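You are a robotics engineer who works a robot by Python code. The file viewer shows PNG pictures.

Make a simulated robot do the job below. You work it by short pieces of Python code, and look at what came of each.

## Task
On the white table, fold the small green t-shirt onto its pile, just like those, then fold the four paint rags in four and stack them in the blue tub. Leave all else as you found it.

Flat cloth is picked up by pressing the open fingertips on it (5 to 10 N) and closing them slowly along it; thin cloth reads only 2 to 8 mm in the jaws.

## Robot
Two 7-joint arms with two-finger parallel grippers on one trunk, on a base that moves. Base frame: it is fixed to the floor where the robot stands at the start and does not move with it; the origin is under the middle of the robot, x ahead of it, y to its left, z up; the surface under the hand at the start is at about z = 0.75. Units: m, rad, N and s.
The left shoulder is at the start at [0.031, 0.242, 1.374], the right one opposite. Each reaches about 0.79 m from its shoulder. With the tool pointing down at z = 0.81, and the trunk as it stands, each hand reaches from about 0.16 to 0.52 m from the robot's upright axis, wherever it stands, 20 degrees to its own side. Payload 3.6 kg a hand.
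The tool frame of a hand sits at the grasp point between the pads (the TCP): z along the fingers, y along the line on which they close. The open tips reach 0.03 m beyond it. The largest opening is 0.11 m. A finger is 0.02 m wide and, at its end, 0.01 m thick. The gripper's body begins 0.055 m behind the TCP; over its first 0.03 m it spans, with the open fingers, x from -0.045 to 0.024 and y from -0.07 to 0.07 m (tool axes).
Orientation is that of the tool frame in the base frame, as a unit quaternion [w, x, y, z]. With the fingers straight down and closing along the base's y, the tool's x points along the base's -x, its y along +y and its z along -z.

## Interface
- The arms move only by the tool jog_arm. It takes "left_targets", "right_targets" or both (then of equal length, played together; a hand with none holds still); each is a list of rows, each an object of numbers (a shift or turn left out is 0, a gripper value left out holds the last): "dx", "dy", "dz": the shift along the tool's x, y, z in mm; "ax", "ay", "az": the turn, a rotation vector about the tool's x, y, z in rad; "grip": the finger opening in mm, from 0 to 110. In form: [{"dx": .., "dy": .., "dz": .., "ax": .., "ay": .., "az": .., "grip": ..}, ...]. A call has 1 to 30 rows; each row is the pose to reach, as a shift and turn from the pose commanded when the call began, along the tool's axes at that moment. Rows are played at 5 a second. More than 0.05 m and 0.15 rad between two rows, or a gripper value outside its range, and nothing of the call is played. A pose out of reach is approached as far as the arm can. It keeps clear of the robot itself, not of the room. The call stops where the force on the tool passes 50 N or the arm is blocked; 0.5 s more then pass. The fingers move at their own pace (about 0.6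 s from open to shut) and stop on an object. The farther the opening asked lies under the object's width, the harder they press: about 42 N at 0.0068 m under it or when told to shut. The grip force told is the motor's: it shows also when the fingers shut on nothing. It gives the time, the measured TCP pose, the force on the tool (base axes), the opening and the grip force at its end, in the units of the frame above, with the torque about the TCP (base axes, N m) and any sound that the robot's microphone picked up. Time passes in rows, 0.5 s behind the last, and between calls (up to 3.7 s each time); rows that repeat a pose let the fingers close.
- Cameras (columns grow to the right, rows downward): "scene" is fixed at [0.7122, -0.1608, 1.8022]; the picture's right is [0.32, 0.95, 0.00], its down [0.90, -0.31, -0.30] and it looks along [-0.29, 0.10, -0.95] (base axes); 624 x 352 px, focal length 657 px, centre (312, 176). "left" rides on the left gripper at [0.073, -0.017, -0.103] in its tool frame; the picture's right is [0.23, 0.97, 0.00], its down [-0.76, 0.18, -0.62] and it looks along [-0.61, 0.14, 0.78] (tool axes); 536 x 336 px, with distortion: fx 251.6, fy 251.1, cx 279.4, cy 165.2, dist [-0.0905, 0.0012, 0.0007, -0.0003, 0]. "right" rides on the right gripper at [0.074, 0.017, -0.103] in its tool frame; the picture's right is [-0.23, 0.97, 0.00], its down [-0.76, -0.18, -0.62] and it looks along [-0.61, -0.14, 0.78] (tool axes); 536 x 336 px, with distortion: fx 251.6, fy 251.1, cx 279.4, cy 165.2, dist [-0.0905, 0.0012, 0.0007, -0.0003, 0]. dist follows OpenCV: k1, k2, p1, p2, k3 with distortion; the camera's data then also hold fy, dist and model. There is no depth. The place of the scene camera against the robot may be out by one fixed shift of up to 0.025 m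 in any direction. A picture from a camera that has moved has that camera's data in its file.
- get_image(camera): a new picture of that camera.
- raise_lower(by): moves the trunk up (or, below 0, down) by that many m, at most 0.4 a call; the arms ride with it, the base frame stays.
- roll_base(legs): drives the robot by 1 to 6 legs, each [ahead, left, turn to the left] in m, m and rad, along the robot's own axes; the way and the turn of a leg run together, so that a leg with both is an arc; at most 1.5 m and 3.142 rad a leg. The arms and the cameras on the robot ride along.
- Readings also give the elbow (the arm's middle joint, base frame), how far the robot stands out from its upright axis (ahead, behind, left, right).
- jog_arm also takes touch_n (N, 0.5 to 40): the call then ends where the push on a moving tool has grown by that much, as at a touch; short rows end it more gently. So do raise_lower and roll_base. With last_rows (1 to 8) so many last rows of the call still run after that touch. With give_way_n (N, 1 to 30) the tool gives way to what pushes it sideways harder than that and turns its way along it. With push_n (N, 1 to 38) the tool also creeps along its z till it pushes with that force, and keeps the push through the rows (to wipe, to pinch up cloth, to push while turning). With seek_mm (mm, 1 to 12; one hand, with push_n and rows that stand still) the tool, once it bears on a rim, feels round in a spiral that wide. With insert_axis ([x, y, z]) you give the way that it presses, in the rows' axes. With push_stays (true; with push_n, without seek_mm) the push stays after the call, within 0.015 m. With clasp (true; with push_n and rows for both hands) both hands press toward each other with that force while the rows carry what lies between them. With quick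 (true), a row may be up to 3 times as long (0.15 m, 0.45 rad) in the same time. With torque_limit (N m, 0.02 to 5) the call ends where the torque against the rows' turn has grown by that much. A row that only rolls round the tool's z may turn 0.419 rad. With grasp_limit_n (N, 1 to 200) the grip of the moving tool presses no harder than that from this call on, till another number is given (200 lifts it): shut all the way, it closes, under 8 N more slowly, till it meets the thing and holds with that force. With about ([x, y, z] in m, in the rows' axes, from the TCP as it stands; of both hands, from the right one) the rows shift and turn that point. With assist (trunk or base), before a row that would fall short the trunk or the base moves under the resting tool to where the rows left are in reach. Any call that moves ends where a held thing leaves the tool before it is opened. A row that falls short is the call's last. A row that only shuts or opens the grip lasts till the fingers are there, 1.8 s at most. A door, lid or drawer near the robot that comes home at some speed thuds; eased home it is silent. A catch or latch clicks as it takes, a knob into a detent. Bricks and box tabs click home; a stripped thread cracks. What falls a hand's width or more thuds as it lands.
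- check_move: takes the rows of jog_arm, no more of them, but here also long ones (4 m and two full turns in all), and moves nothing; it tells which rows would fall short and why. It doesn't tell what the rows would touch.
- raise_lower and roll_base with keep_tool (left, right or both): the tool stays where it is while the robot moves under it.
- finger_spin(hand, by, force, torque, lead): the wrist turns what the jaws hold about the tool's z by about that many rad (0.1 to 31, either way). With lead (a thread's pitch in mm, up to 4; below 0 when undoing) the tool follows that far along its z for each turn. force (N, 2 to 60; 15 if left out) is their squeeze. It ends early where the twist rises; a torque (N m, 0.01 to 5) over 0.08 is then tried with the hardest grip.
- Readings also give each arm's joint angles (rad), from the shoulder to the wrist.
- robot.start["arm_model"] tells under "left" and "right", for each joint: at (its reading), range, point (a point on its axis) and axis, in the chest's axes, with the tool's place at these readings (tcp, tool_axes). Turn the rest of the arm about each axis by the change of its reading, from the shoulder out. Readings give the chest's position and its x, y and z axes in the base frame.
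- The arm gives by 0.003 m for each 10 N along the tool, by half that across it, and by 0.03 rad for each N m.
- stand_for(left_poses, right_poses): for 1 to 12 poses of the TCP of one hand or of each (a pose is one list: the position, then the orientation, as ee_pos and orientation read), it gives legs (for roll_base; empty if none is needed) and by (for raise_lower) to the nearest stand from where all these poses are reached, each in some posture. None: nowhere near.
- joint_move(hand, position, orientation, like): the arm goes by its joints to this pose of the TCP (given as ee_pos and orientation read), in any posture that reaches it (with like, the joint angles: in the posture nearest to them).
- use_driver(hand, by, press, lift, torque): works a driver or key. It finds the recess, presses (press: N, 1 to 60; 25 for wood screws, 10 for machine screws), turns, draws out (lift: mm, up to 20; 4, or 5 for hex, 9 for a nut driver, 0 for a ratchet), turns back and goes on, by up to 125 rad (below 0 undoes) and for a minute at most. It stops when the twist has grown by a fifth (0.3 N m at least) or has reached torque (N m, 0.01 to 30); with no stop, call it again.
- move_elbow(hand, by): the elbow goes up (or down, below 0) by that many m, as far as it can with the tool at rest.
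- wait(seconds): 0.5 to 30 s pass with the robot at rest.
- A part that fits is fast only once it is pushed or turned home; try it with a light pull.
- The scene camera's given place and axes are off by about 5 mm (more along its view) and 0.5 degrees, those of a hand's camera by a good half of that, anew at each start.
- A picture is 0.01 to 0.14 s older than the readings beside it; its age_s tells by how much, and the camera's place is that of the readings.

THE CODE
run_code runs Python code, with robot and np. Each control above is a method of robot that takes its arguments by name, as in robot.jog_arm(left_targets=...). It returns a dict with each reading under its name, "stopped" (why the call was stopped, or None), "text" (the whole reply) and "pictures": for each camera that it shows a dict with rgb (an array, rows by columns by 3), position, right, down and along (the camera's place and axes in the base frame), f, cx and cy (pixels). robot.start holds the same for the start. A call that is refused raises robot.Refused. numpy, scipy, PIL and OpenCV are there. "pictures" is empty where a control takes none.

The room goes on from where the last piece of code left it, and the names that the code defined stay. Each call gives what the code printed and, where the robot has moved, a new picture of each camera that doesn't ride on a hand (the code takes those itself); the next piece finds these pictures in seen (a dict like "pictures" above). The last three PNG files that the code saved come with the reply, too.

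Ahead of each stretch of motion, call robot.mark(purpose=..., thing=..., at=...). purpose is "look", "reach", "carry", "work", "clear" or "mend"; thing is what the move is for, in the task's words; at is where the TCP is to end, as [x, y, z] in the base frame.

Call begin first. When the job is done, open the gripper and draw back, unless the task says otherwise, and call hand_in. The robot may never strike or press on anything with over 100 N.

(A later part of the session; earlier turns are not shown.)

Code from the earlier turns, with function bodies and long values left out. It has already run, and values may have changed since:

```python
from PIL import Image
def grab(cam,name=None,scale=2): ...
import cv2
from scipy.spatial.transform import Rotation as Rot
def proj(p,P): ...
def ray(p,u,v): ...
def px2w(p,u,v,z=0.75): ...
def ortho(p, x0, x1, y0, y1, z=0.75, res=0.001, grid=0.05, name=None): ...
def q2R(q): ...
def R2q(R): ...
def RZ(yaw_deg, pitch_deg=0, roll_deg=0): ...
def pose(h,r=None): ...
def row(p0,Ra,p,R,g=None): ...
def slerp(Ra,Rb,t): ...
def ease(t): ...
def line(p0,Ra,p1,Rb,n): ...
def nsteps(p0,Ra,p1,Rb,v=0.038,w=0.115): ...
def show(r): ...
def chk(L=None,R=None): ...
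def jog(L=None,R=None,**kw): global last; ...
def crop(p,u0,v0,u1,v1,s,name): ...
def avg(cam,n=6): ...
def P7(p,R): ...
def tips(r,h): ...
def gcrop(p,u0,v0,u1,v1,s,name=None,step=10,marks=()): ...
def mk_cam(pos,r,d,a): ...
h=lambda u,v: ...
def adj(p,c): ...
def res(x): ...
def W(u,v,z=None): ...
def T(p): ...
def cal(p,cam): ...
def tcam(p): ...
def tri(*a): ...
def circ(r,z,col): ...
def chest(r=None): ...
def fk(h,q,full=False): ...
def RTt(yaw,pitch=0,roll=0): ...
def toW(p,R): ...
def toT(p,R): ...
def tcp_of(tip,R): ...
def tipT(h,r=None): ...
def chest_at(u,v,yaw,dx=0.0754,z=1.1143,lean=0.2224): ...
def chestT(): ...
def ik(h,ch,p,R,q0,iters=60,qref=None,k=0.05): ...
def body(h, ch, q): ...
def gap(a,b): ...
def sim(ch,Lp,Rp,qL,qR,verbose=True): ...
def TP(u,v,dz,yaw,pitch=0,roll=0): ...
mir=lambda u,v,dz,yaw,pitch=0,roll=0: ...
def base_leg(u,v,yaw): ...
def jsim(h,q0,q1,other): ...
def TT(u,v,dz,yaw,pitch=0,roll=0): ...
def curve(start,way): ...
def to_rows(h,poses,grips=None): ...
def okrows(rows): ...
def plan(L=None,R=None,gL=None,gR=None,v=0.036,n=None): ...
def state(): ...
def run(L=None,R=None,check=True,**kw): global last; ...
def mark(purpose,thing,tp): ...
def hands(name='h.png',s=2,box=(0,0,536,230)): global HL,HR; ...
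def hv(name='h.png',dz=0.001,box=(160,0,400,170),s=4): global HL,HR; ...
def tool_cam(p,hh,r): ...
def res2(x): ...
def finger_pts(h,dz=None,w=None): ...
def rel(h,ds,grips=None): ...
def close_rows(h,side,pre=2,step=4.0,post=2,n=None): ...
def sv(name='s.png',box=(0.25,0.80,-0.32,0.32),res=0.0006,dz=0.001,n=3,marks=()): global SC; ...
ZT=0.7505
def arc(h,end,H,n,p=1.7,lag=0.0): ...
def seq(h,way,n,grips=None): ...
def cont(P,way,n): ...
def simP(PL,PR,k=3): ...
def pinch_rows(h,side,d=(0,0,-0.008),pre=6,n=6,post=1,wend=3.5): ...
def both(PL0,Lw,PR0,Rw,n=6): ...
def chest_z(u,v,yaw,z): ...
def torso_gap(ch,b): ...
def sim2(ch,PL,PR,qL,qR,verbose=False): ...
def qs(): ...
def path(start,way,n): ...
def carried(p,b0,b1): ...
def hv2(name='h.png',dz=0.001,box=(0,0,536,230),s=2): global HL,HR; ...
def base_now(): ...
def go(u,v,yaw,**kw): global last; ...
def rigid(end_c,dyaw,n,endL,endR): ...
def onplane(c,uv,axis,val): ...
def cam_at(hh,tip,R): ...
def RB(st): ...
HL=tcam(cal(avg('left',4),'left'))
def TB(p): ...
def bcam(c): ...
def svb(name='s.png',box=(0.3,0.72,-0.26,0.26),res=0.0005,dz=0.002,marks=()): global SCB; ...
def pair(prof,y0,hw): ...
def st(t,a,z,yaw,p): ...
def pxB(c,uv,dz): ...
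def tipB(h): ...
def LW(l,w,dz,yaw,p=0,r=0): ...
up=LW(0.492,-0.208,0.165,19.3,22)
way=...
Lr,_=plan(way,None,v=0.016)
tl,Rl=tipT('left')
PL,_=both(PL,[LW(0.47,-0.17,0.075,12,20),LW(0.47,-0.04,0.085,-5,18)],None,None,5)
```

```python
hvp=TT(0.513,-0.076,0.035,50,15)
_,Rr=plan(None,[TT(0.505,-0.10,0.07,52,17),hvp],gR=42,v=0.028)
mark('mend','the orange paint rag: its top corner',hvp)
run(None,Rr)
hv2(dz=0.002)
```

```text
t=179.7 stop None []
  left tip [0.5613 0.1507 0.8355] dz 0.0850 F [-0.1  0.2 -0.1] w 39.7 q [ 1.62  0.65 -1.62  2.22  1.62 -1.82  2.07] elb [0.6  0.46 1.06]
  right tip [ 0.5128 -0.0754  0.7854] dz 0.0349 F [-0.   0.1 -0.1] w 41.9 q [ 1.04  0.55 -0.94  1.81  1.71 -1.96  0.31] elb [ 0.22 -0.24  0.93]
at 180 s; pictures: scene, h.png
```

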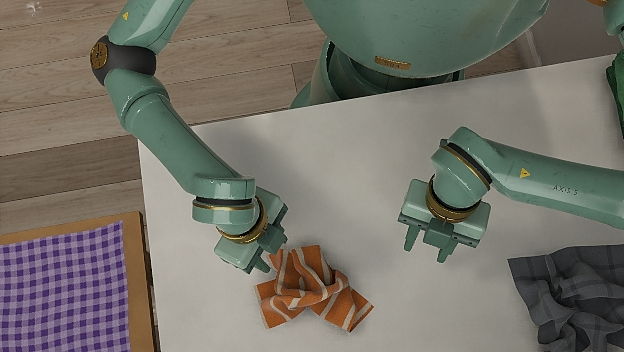

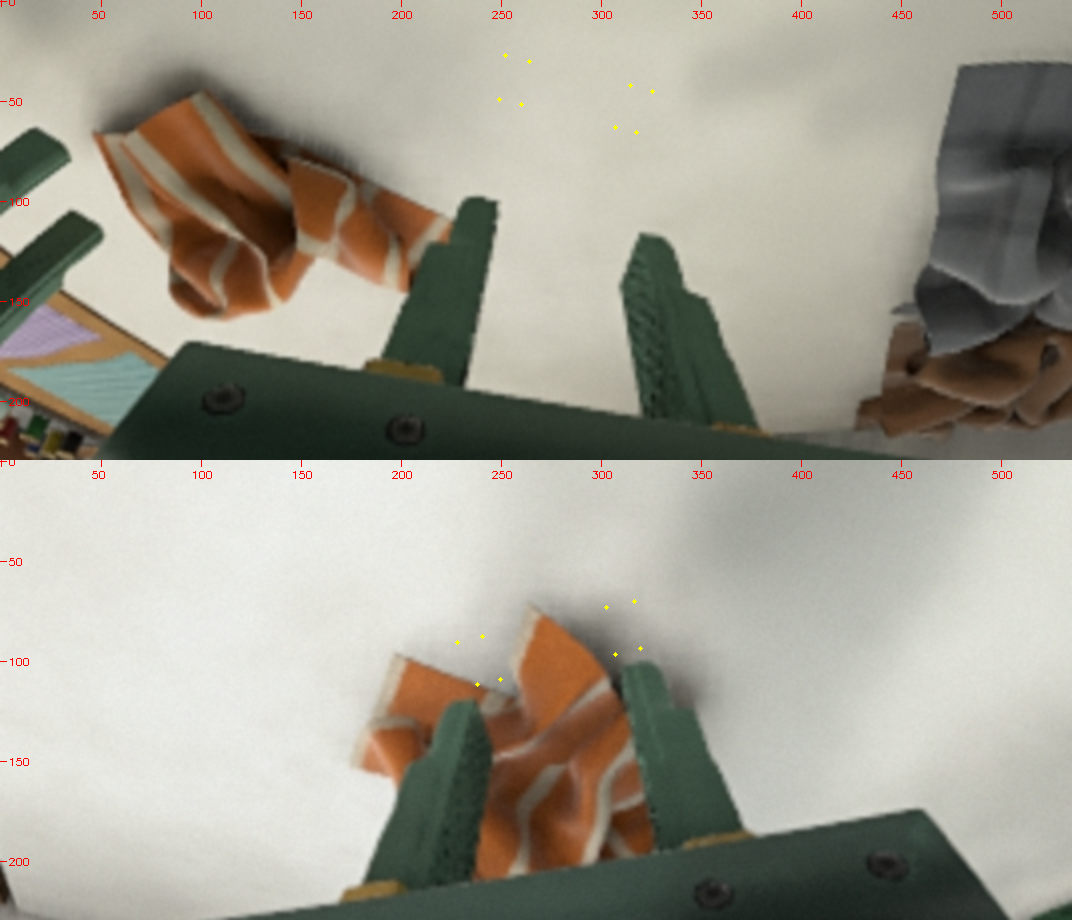

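```python
run(None,pinch_rows('right',0,(0.001,0.002,-0.027),pre=6,n=7),push_n=6)
hv2(dz=None)
```

```text
t=183.3 stop None []
  left tip [0.5608 0.1513 0.8359] dz 0.0854 F [ 0.2  0.1 -0.3] w 39.7 q [ 1.62  0.65 -1.62  2.22  1.62 -1.81  2.07] elb [0.6  0.46 1.06]
  right tip [ 0.5146 -0.0706  0.7502] dz -0.0003 F [-3.7  1.   7.2] w 2.6 q [ 0.97  0.52 -0.94  1.75  1.61 -1.88  0.23] elb [ 0.22 -0.23  0.92]
at 183 s; pictures: scene, h.png
```

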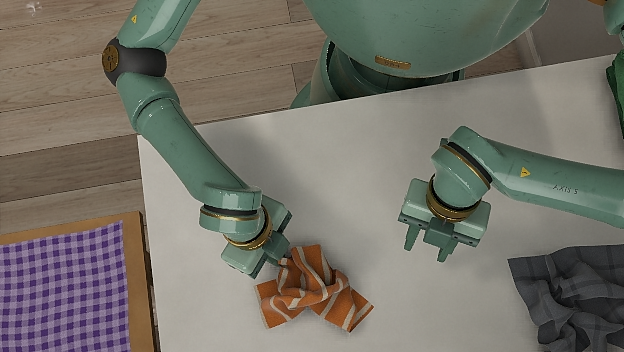

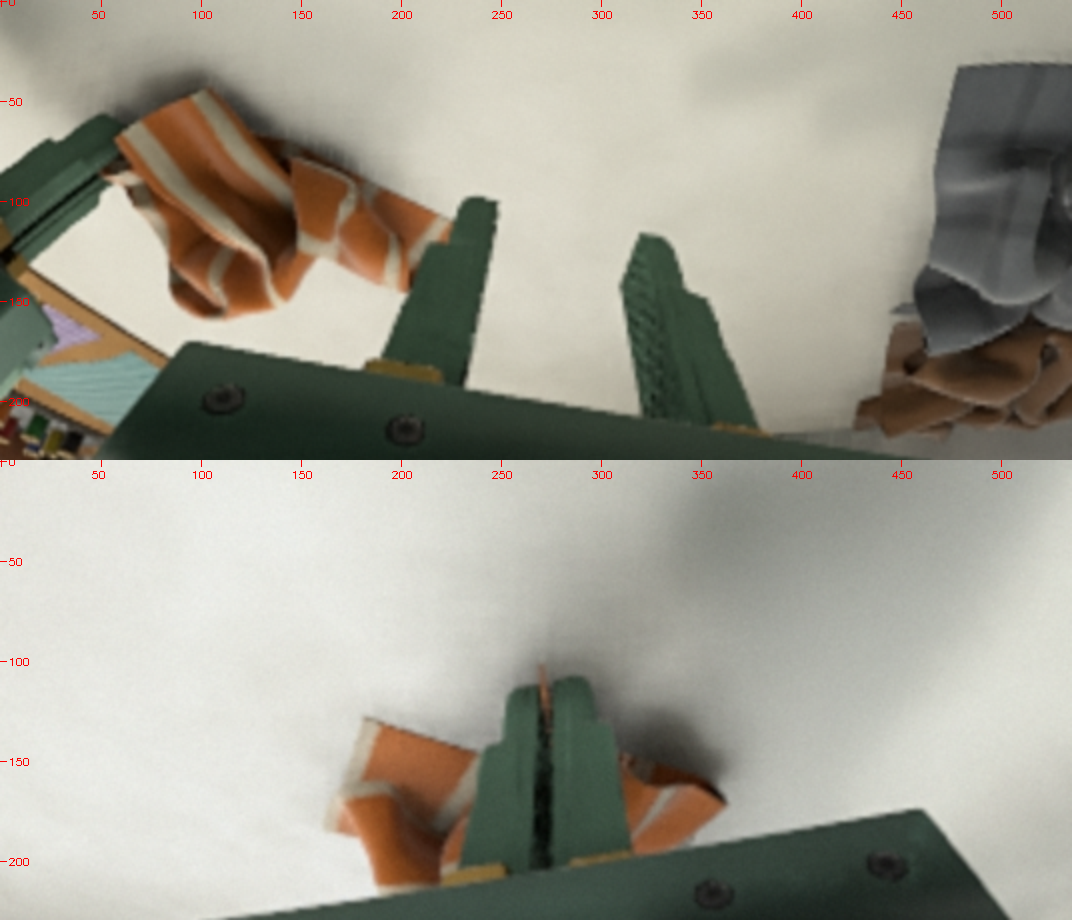

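```python
up=TT(0.50,-0.10,0.225,35,25)
_,Rr=plan(None,[up],v=0.025)
mark('mend','the orange paint rag: open it out',up)
run(None,Rr)
hv2(dz=None);gcrop(avg('scene',3),170,170,420,352,4,'a.png')
```

```text
t=185.6 stop None []
  left tip [0.5619 0.1508 0.8356] dz 0.0851 F [-0.1  0.1 -0.4] w 39.7 q [ 1.6   0.65 -1.6   2.21  1.62 -1.83  2.06] elb [0.6  0.46 1.06]
  right tip [ 0.5003 -0.1     0.974 ] dz 0.2235 F [ 0.2  0.  -0.4] w 2.6 q [ 1.4   0.75 -0.86  2.03  2.11 -2.02  0.76] elb [ 0.21 -0.3   1.04]
at 186 s; pictures: scene, h.png, a.png
```

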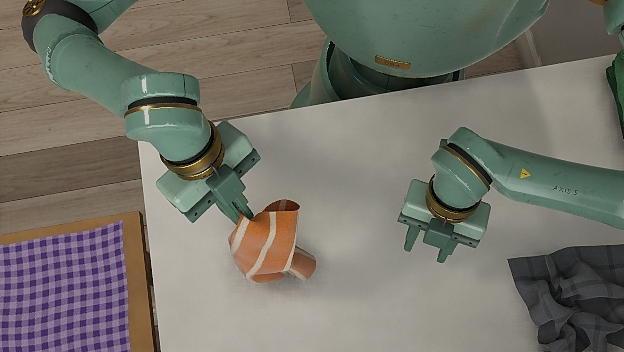

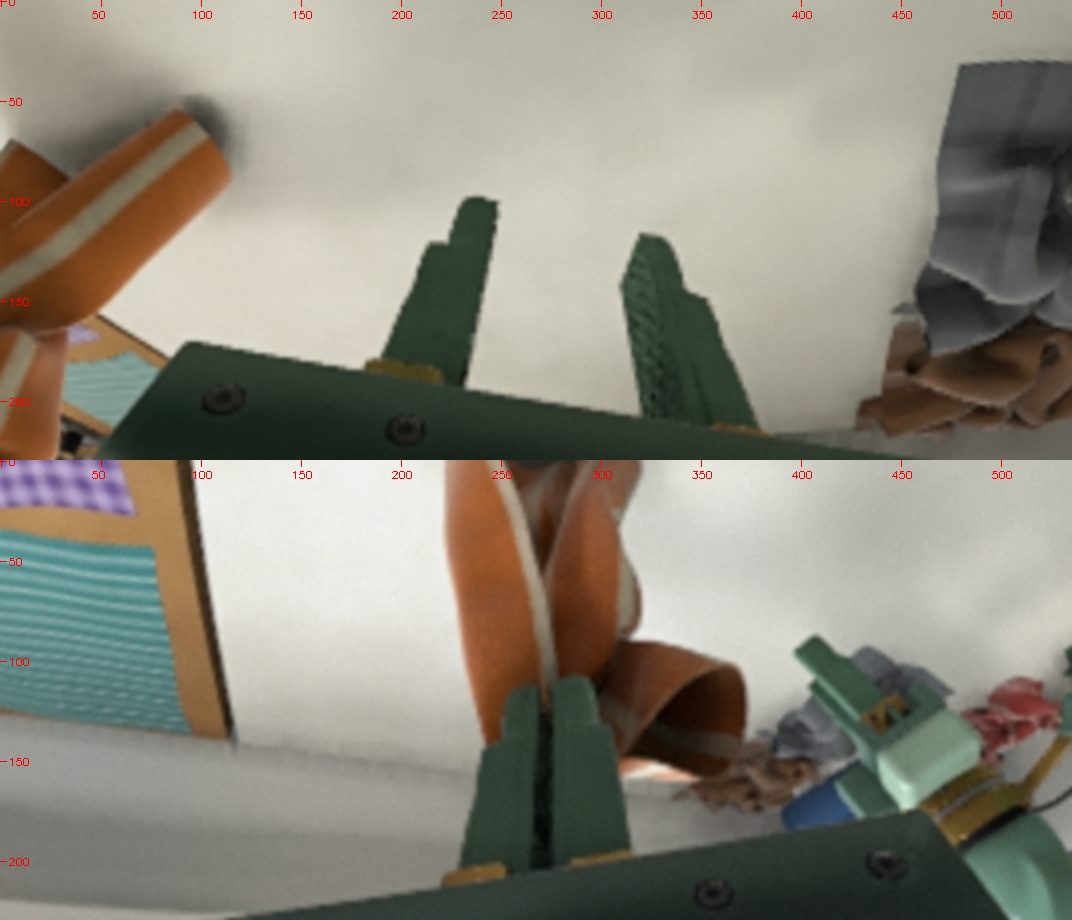

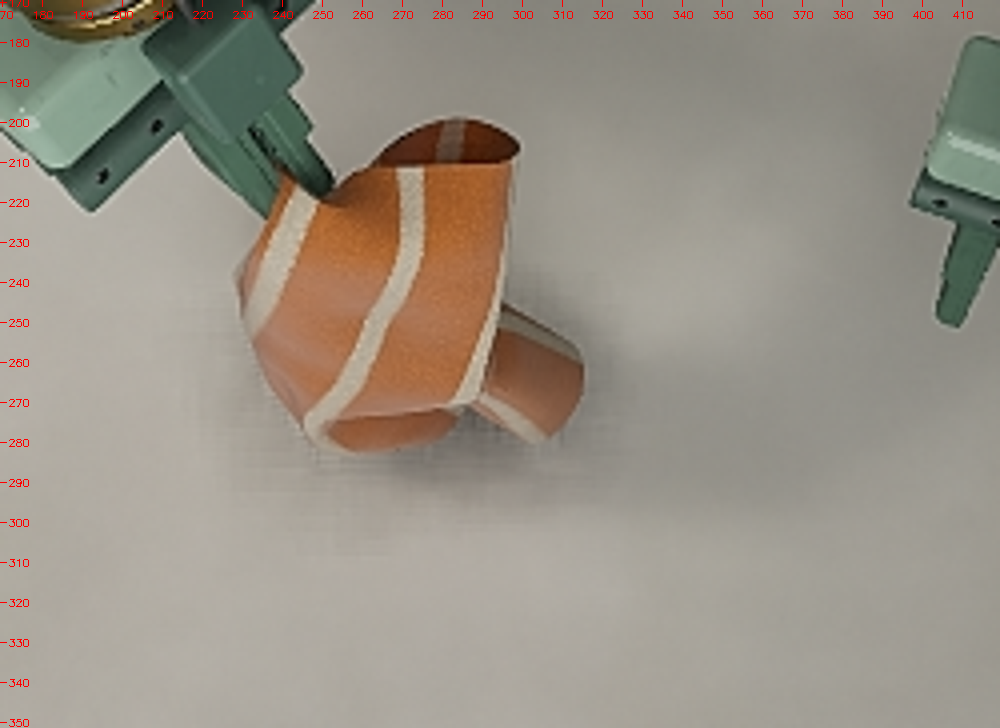

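```python
tp=TT(0.46,0.045,0.085,-85,35)
print(sim2(chestT(),path(tipT('left'),[tp],5),None,*qs())[0])
Lr,_=plan([tp],None,gL=50)
mark('reach','the orange paint rag: its next corner',tp)
run(Lr,None)
hv2(dz=None)
```

```text
{'e': 0.0, 'gap': 0.162, 'vmax': 0.513, 'tg': 0.105, 'zmin': 0.941, 'lim': 0.219, 'umax': 0.655}
t=188.4 stop None []
  left tip [0.4601 0.0448 0.8357] dz 0.0852 F [ 0.   0.  -0.2] w 49.6 q [ 1.39  0.53 -1.54  2.26  1.19 -1.4   1.14] elb [0.58 0.43 1.  ]
  right tip [ 0.5003 -0.1     0.9735] dz 0.2230 F [ 0.2  0.  -0.5] w 2.6 q [ 1.39  0.75 -0.86  2.03  2.11 -2.02  0.75] elb [ 0.21 -0.3   1.04]
at 188 s; pictures: scene, h.png
```

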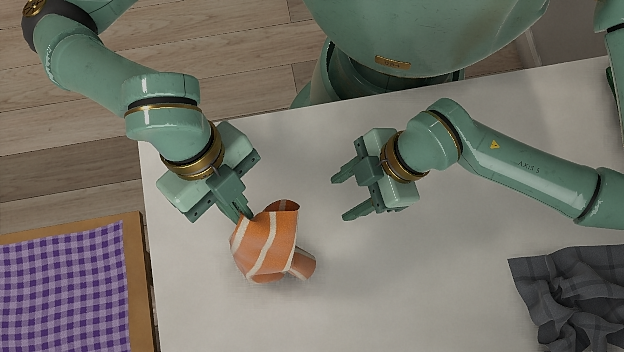

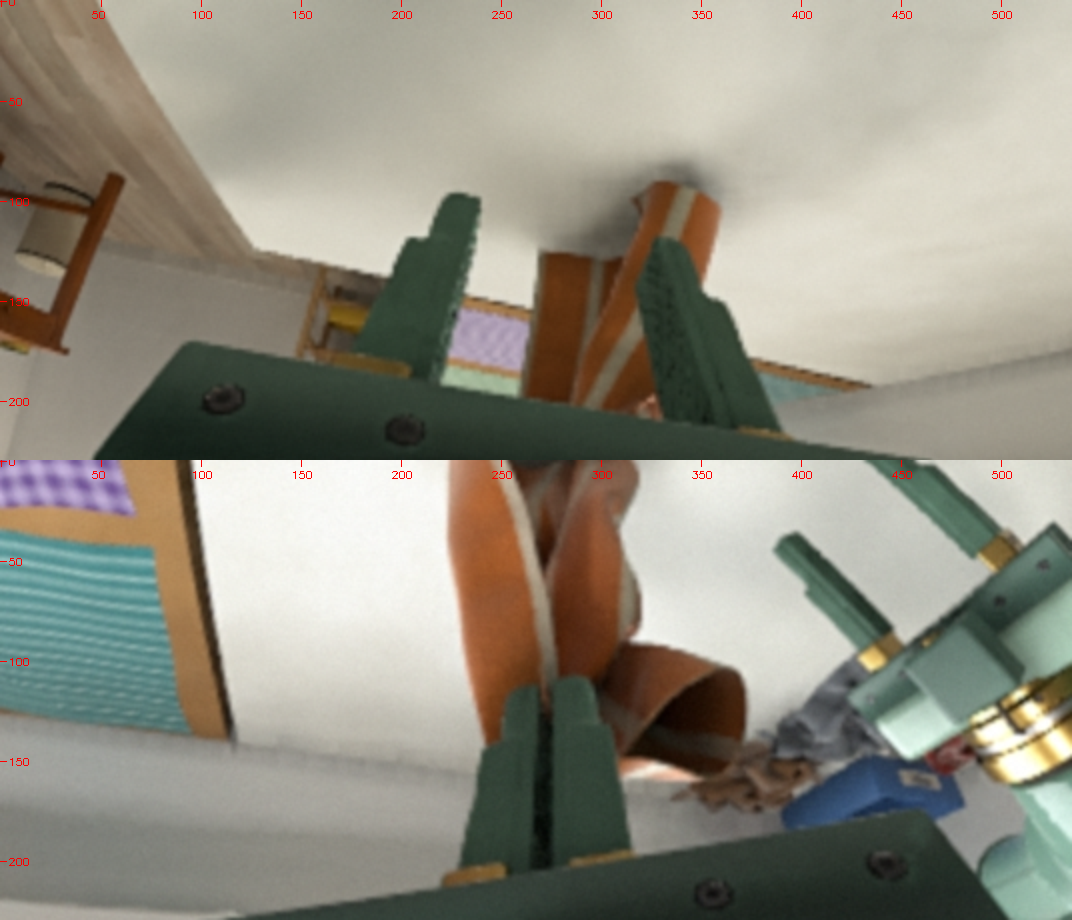

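```python
c2=px2w(HL,268,124,ZT+0.002);print(c2,px2w(HL,310,128,ZT+0.002),px2w(HL,335,90,ZT+0.005))
Rw=[TT(0.485,-0.17,0.185,25,22),TT(0.475,-0.235,0.125,20,20)]
Lw=[TT(c2[0]+0.015,c2[1]+0.03,0.06,-70,28)]
print(sim2(chestT(),path(tipT('left'),Lw,5),path(tipT('right'),Rw,5),*qs())[0])
Lr,Rr=plan(Lw,Rw,gL=42,v=0.022)
mark('reach','the orange paint rag: its next corner',Lw[-1])
run(Lr,Rr)
hv2(dz=0.002);sv(box=(0.38,0.70,-0.28,0.1),res=0.0004,dz=0.004)
```

```text
[ 0.48135682 -0.13137505  0.7525    ] [ 0.53509559 -0.11232768  0.7525    ] [ 0.52190942 -0.01576784  0.7555    ]
{'e': 0.0, 'gap': 0.091, 'vmax': 0.478, 'tg': 0.114, 'zmin': 0.942, 'lim': 0.366, 'umax': 0.643}
t=190.5 stop None []
  left tip [ 0.496  -0.1015  0.8108] dz 0.0603 F [ 0.5 -0.  -0.1] w 41.6 q [ 1.45  0.02 -1.53  1.56  1.32 -1.48  1.23] elb [0.55 0.27 1.01]
  right tip [ 0.4749 -0.2351  0.8748] dz 0.1243 F [0.1 0.2 0. ] w 2.6 q [ 1.09  0.96 -0.74  1.89  1.88 -1.86  0.53] elb [ 0.13 -0.31  1.  ]
at 191 s; pictures: scene, h.png, s.png
```

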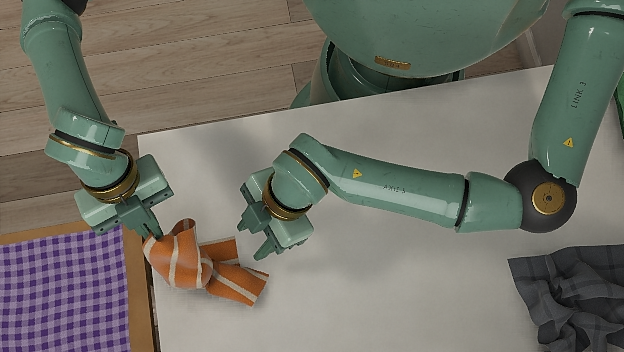

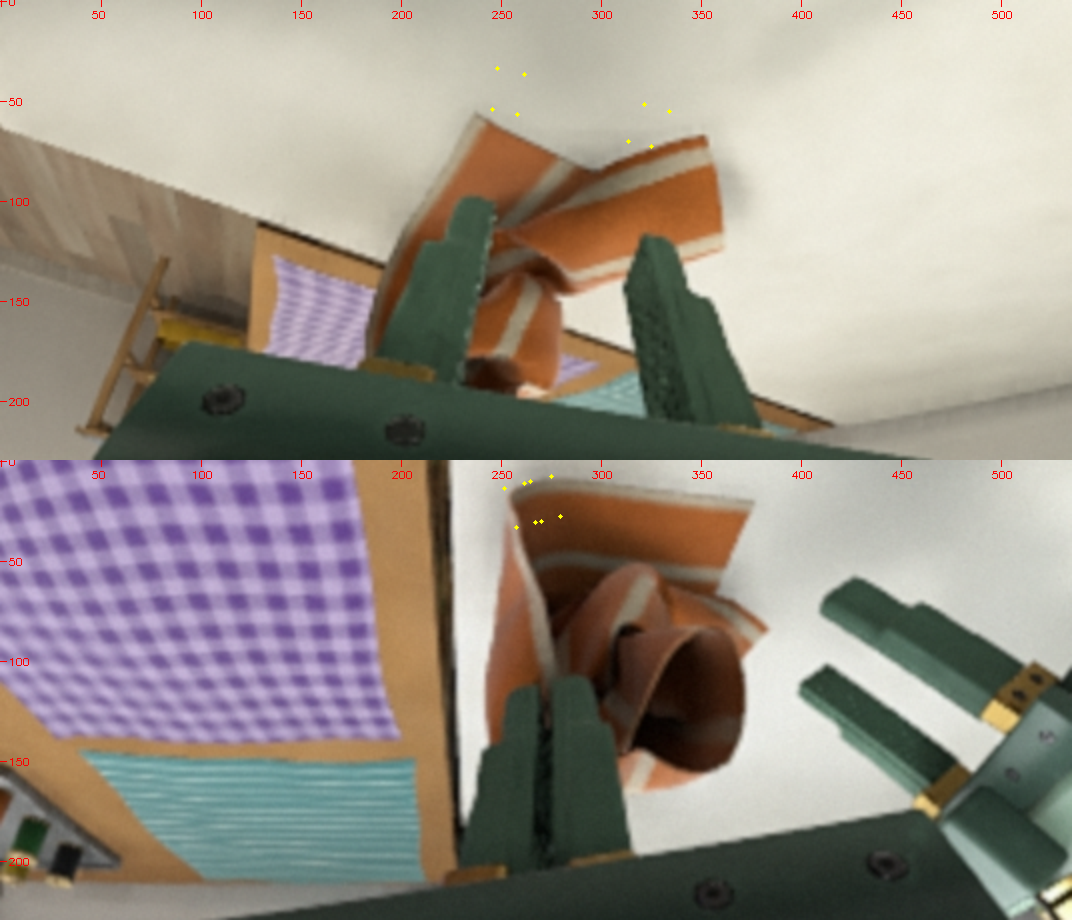

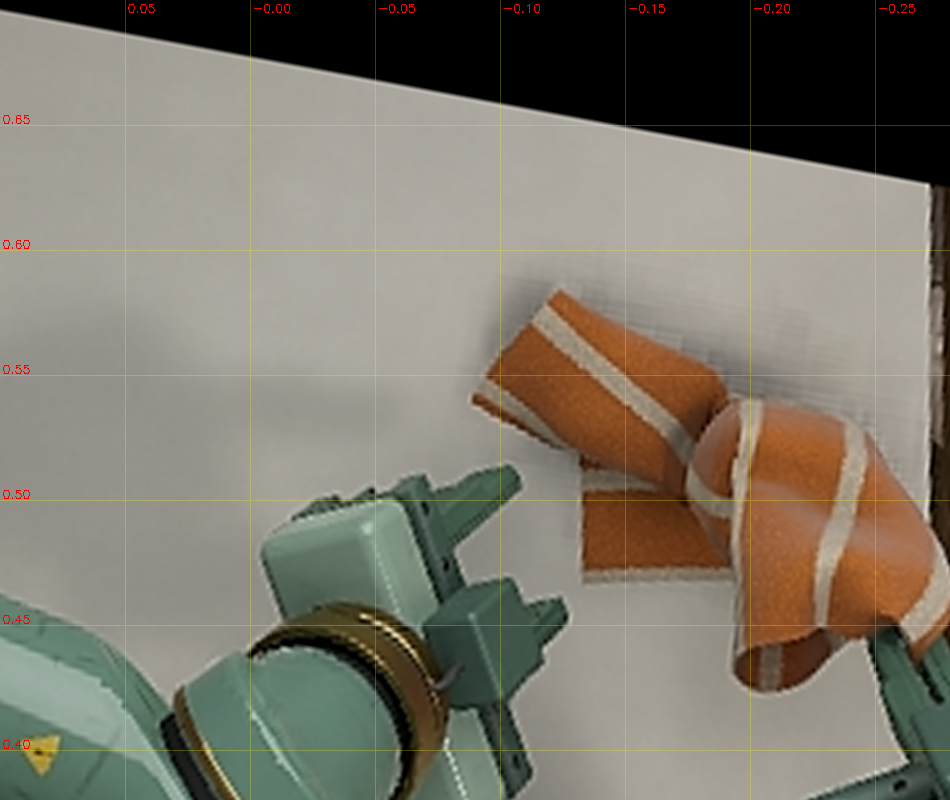

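```python
print(px2w(HL,238,56,ZT+0.002))
hvp=TT(0.489,-0.153,0.017,-45,15)
print(sim2(chestT(),path(tipT('left'),[hvp],4),None,*qs())[0])
Lr,_=plan([TT(0.489,-0.135,0.04,-52,19),hvp],None,gL=38,v=0.025)
run(Lr,None);hv2(dz=0.002)
```

```text
[ 0.46697752 -0.12493989  0.7525    ]
{'e': 0.0, 'gap': 0.015, 'vmax': 0.478, 'tg': 0.051, 'zmin': 0.93, 'lim': 0.003, 'umax': 0.593}
t=192.1 stop None []
  left tip [ 0.4889 -0.1532  0.7667] dz 0.0162 F [-0.   0.2  0.4] w 37.8 q [ 1.42 -0.4  -1.53  0.87  1.45 -1.6   1.44] elb [0.46 0.17 1.01]
  right tip [ 0.4748 -0.235   0.8751] dz 0.1246 F [0. 0. 0.] w 2.6 q [ 1.09  0.96 -0.74  1.89  1.88 -1.86  0.53] elb [ 0.13 -0.31  1.  ]
at 192 s; pictures: scene, h.png
```

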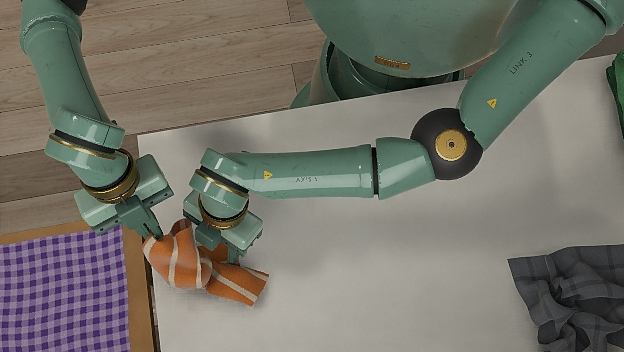

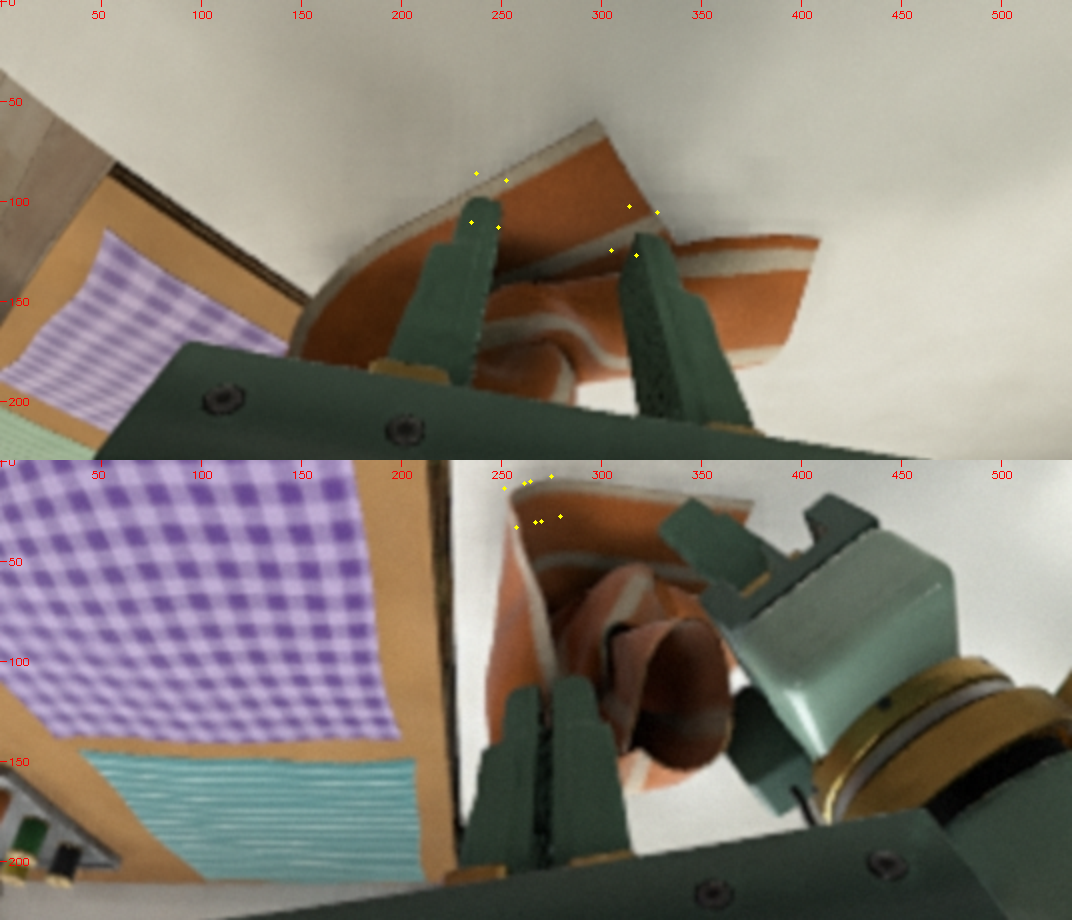

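```python
mark('work','the orange paint rag: pinch its next corner',hvp)
run(pinch_rows('left',0,(-0.003,0.003,-0.009),n=7),None,push_n=8)
hv2(dz=None)
```

```text
t=196.6 stop None []
  left tip [ 0.4879 -0.152   0.7523] dz 0.0018 F [-0.5  0.1  7.1] w 2.6 q [ 1.4  -0.4  -1.54  0.86  1.42 -1.57  1.42] elb [0.46 0.18 1.  ]
  right tip [ 0.4747 -0.2347  0.8749] dz 0.1244 F [ 0.  -0.2 -0.1] w 2.6 q [ 1.09  0.96 -0.74  1.89  1.88 -1.86  0.53] elb [ 0.13 -0.31  1.  ]
at 197 s; pictures: scene, h.png
```

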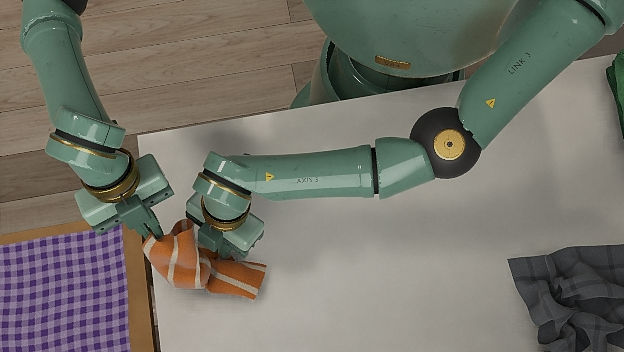

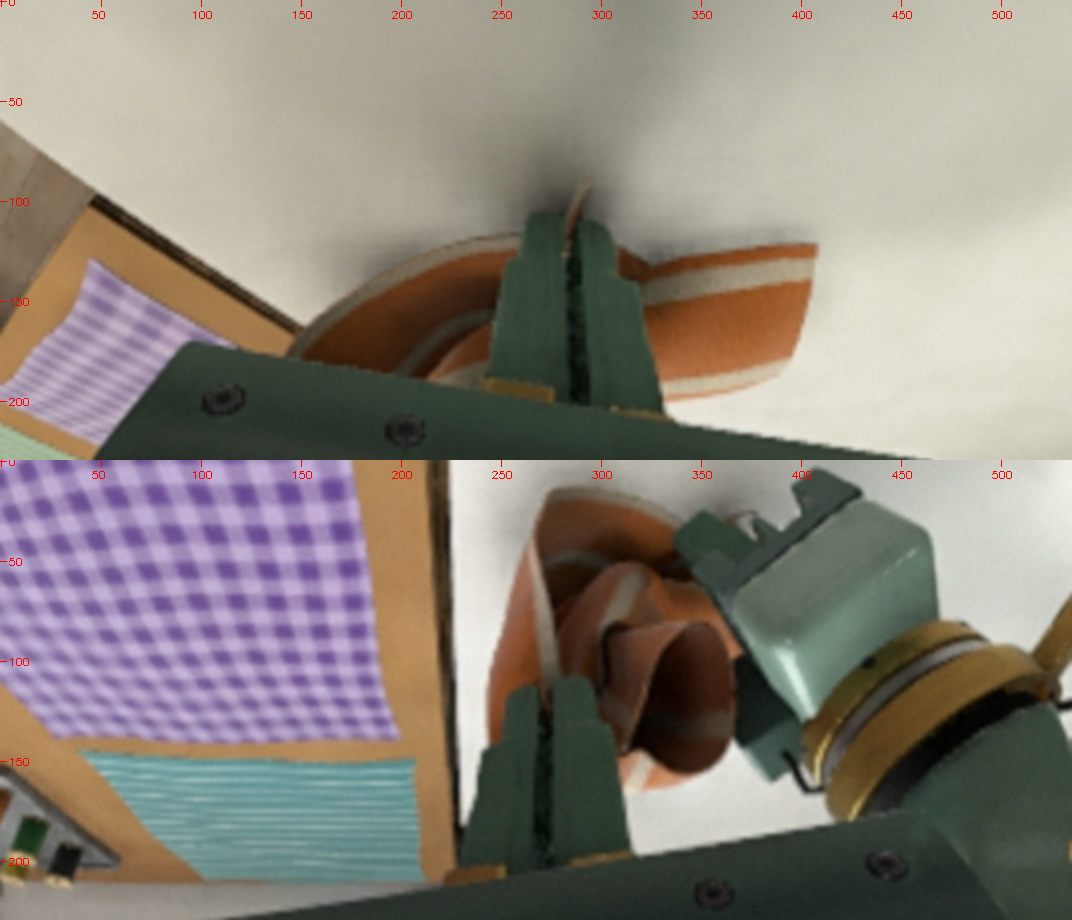

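```python
def frame(c,d1):
    a=np.radians(d1);e1=np.array([np.cos(a),np.sin(a)]);e2=np.array([-np.sin(a),np.cos(a)]);c=np.array(c,float)
    f=lambda s,w,dz,yaw=0,p=0,r=0:TT(*(c+s*e1+w*e2),dz,d1+yaw,p,r)
    f.c,f.e1,f.e2,f.d1=c,e1,e2,d1
    f.inv=lambda P:np.array([(np.asarray(P)[:2]-c)@e1,(np.asarray(P)[:2]-c)@e2])
    return f
def svf(F,name='s.png',box=(-0.17,0.17,-0.22,0.22),res=0.0004,dz=0.002,cam=None,marks=()):
    global SCF
    c=cam or tcam(cal(avg('scene',3),'scene'));q=dict(c);Rz=Rot.from_euler('z',-F.d1,degrees=True)
    q['position']=Rz.apply(c['position']-np.r_[F.c,0])
    for k in('right','down','along'): q[k]=Rz.apply(c[k])
    SCF=q;im=ortho(q,*box,z=ZT+dz,res=res,grid=0.05)
    for m in marks: cv2.drawMarker(im,(int((box[3]-m[1])/res),int((box[1]-m[0])/res)),(255,0,255),cv2.MARKER_CROSS,12,1)
    if name: Image.fromarray(im).save(name)
    return im
for c,d1 in(((0.515,-0.04),25),((0.52,-0.03),18),((0.53,-0.02),25)):
    F=frame(c,d1)
    prof=[(-0.11,0.275,12),(-0.112,0.238,10),(-0.07,0.21,10),(0.0,0.165,10),(0.05,0.12,10),(-0.05,0.01,12)]
    Lw=[F(s,0.11,z,-35,p) for s,z,p in prof];Rw=[F(s,-0.11,z,35,p) for s,z,p in prof]
    print(c,d1,sim2(chestT(),path(tipT('left'),Lw,14),path(tipT('right'),Rw,14),*qs())[0])
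```

```text
(0.515, -0.04) 25 {'e': 0.0, 'gap': 0.046, 'vmax': 0.478, 'tg': 0.032, 'zmin': 0.926, 'lim': 0.146, 'umax': 0.666}
(0.52, -0.03) 18 {'e': 0.0, 'gap': 0.044, 'vmax': 0.478, 'tg': 0.021, 'zmin': 0.926, 'lim': 0.179, 'umax': 0.659}
(0.53, -0.02) 25 {'e': 0.0, 'gap': 0.044, 'vmax': 0.478, 'tg': 0.031, 'zmin': 0.925, 'lim': 0.168, 'umax': 0.681}
at 197 s; pictures: none, as the robot has not moved
```

```python
import inspect
state()
```

```text
left tip [ 0.4879 -0.152   0.7523] dz 0.0018 F [-0.5  0.1  7.1] w 2.6 q [ 1.4  -0.4  -1.54  0.86  1.42 -1.57  1.42] elb [0.46 0.18 1.  ]
  right tip [ 0.4747 -0.2347  0.8749] dz 0.1244 F [ 0.  -0.2 -0.1] w 2.6 q [ 1.09  0.96 -0.74  1.89  1.88 -1.86  0.53] elb [ 0.13 -0.31  1.  ]
at 197 s; pictures: none, as the robot has not moved
```

```python
sv(); hv2(dz=None)
Image.fromarray(robot.get_image(camera='scene')['pictures']['scene']['rgb']).resize((1248,704)).save('raw.png')
```

```text
at 197 s; pictures: s.png, h.png, raw.png
```

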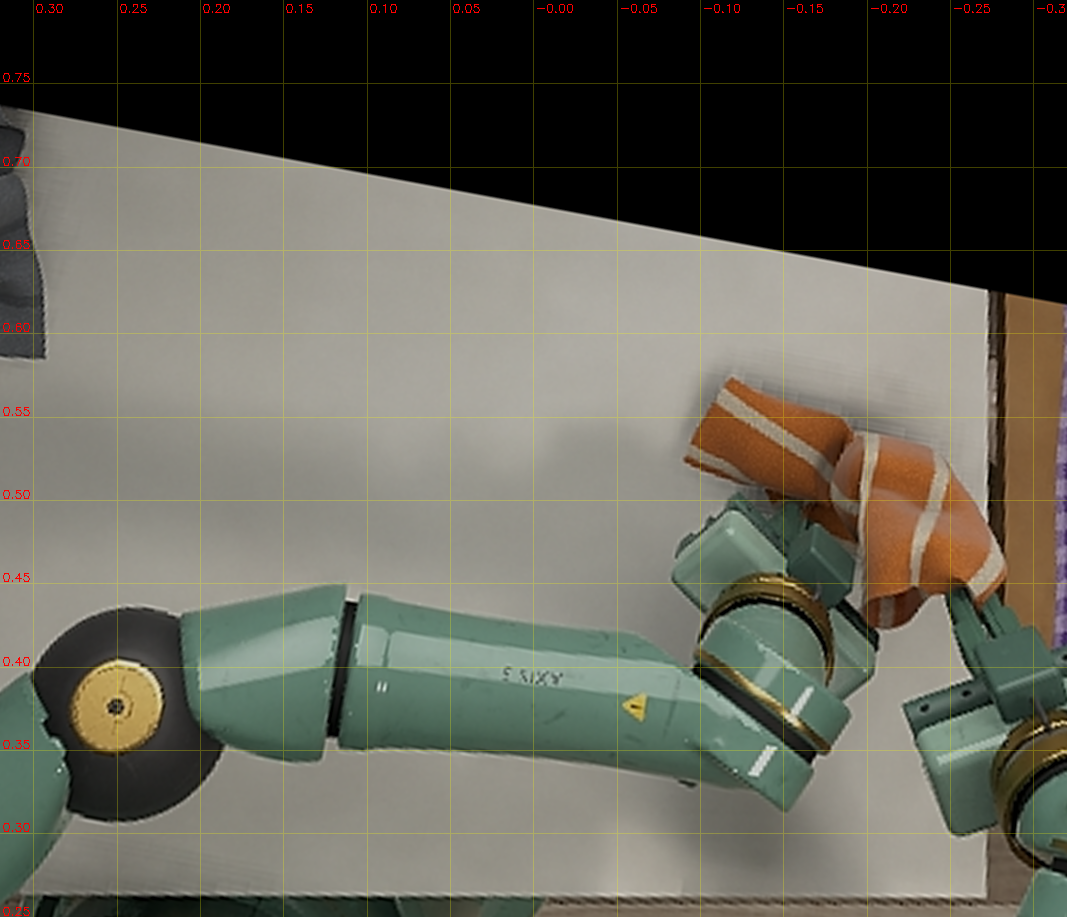

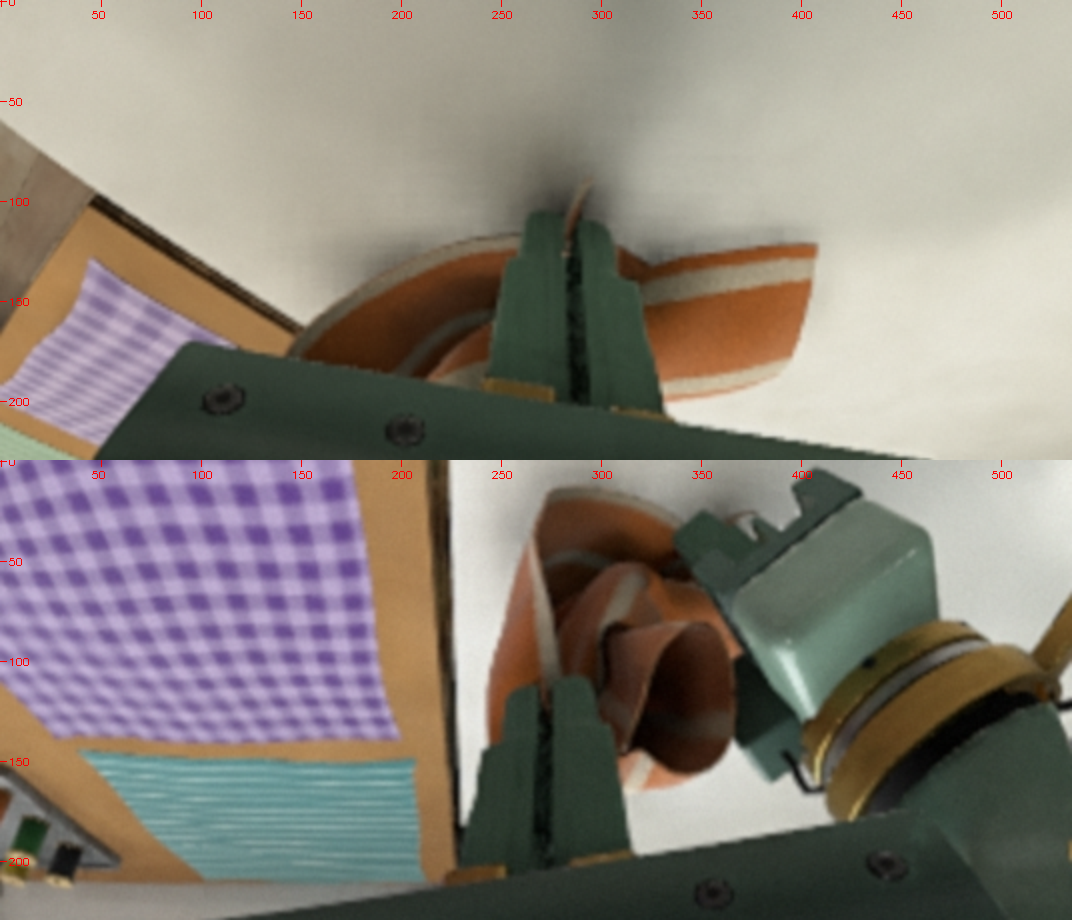

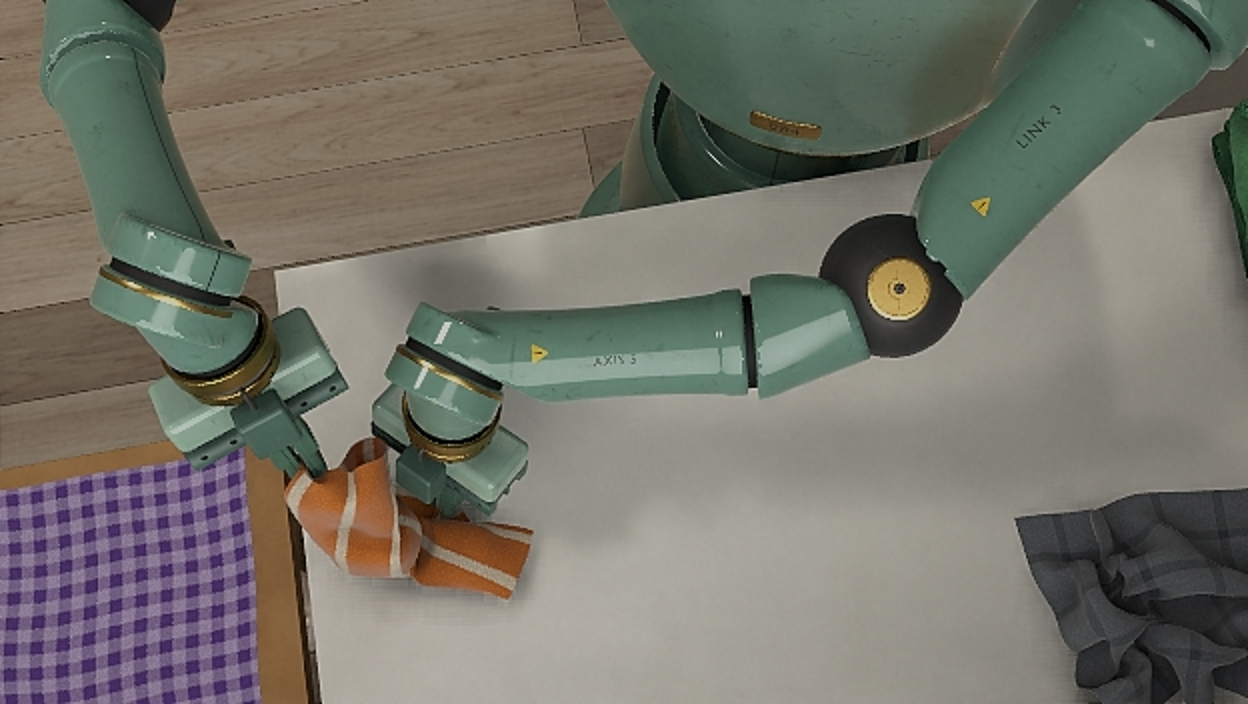

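```python
F=frame((0.515,-0.04),25)
Lw=[TT(0.46,-0.115,0.11,-30,14),F(-0.11,0.108,0.275,-35,12)]
Rw=[TT(0.472,-0.225,0.19,40,17),F(-0.11,-0.108,0.275,35,12)]
L,R=plan(Lw,Rw,v=0.036)
n=len(L)
PL=[curve(tipT('left'),Lw)[0](ease((i+1)/n)) for i in range(n)];PR=[curve(tipT('right'),Rw)[0](ease((i+1)/n)) for i in range(n)]
print(n,[round(float(np.linalg.norm(a[0]-b[0])),3) for a,b in zip(PL,PR)])
print(sim2(chestT(),PL,PR,*qs())[0], chk(L,R))
```

```text
10 [0.14, 0.132, 0.128, 0.131, 0.141, 0.157, 0.174, 0.19, 0.205, 0.216]
{'e': 0.0, 'gap': 0.02, 'vmax': 0.478, 'tg': 0.036, 'zmin': 0.936, 'lim': 0.024, 'umax': 0.578} every row is in reach
at 197 s; pictures: scene
```

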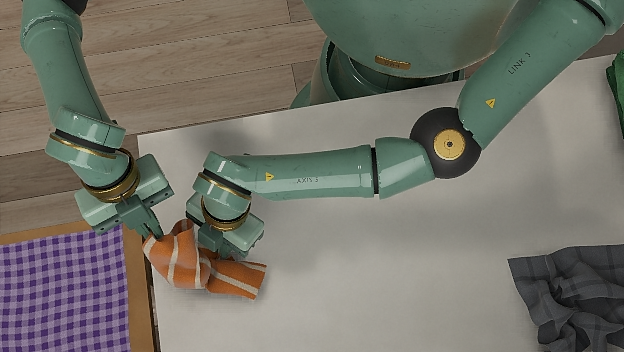

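```python
def simw(Lw,Rw,n=10,ch=None):
    PL=[curve(tipT('left'),Lw)[0](ease((i+1)/n)) for i in range(n)] if Lw else None
    PR=[curve(tipT('right'),Rw)[0](ease((i+1)/n)) for i in range(n)] if Rw else None
    sp=[round(float(np.linalg.norm(a[0]-b[0])),3) for a,b in zip(PL,PR)] if PL and PR else None
    return sim2(ch or chestT(),PL,PR,*qs())[0],sp
Lw=[TT(0.45,-0.09,0.10,-30,14),F(-0.11,0.108,0.275,-35,12)]
Rw=[TT(0.472,-0.225,0.19,40,17),F(-0.11,-0.108,0.275,35,12)]
r=simw(Lw,Rw);print(r)
if r[0]['gap']>0.02:
    mark('work','orange paint rag',Lw[-1])
    run(*plan(Lw,Rw,v=0.036)); svf(F); hv2(dz=None,box=(0,0,536,260))
```

```text
({'e': 0.0, 'gap': 0.026, 'vmax': 0.478, 'tg': 0.036, 'zmin': 0.932, 'lim': 0.048, 'umax': 0.589}, [0.147, 0.147, 0.151, 0.159, 0.171, 0.184, 0.195, 0.204, 0.211, 0.216])
t=199.0 stop None []
  left tip [0.3687 0.0112 1.0229] dz 0.2724 F [ 2.1 -3.9  0.1] w 2.6 q [ 2.34 -0.12 -1.55  1.8   2.5  -1.85  2.75] elb [0.5  0.25 1.27]
  right tip [ 0.46   -0.1831  1.0254] dz 0.2749 F [-2.3  4.2 -0.2] w 2.6 q [ 1.71  0.86 -1.04  1.77  2.64 -2.38  0.36] elb [ 0.2  -0.31  1.11]
at 199 s; pictures: scene, s.png, h.png
```

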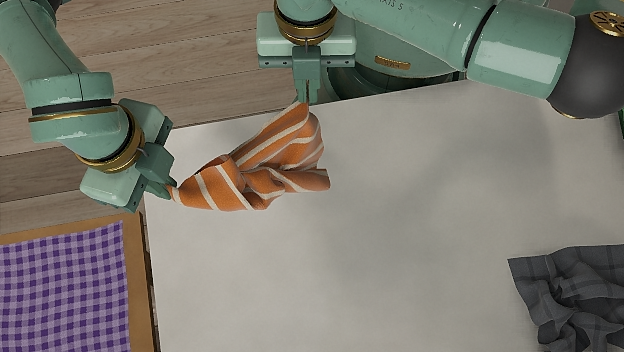

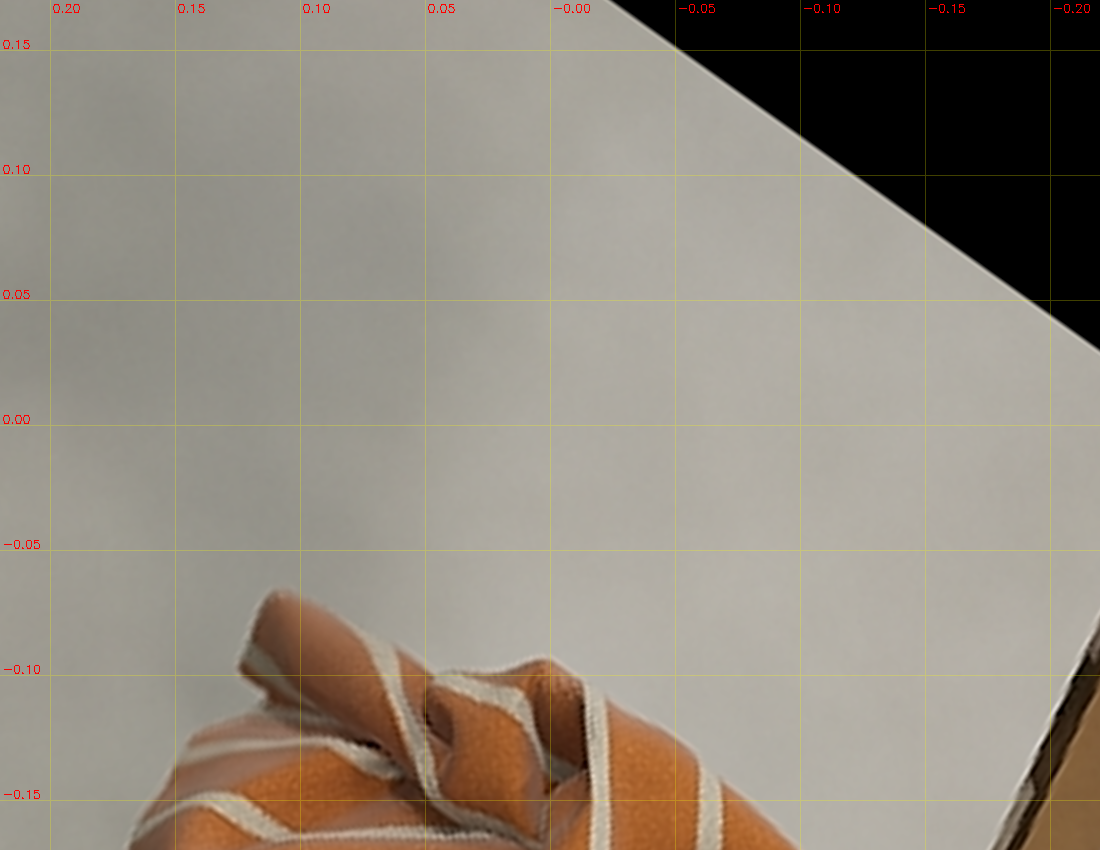

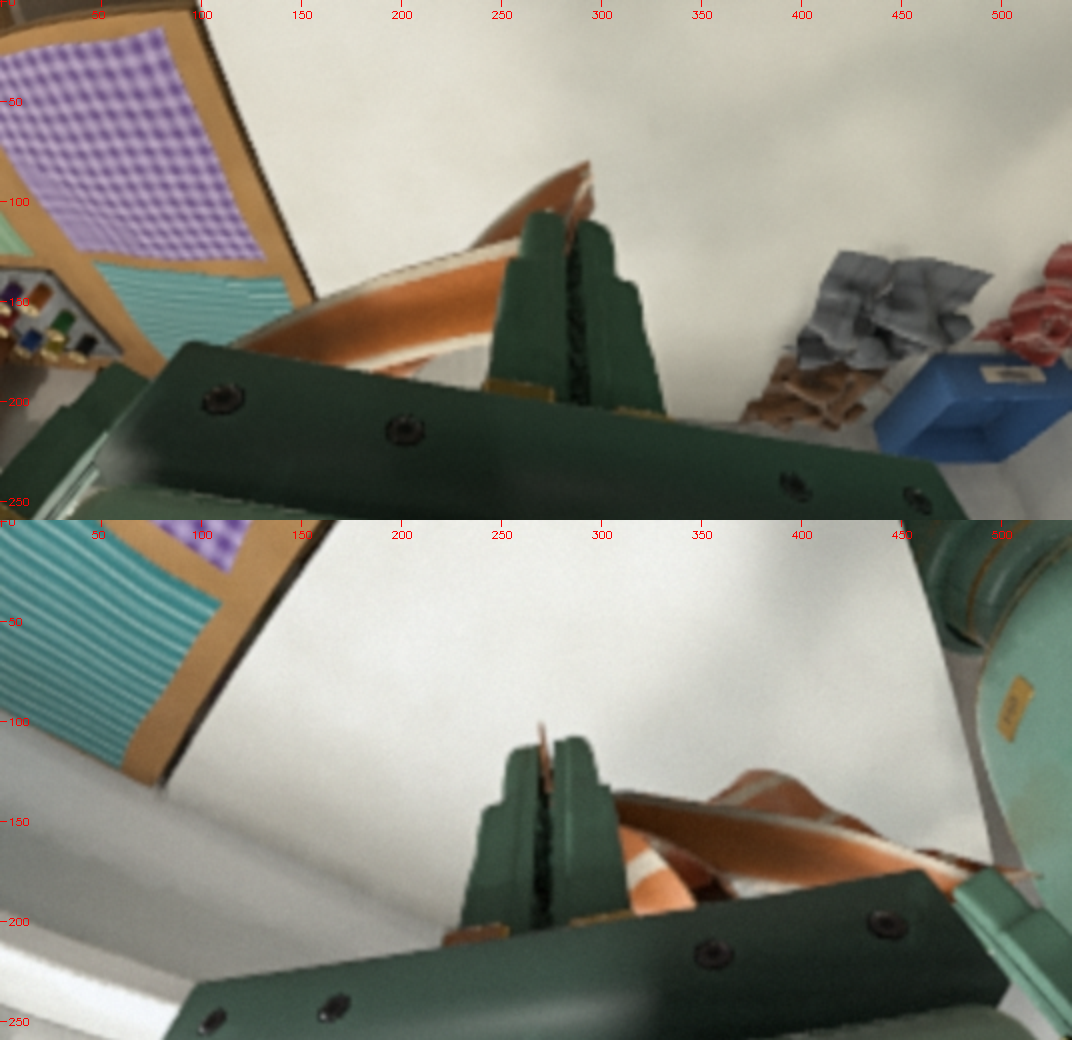

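```python
p=avg('scene',6)
Image.fromarray(gcrop(p,150,85,350,235,6,step=25)).save('a.png')
a=avg('left',3);b=avg('right',3)
Image.fromarray(np.vstack([gcrop(a,90,60,350,210,4,step=25),gcrop(b,260,80,520,230,4,step=25)])).save('b.png')
```

```text
at 203 s; pictures: a.png, b.png
```

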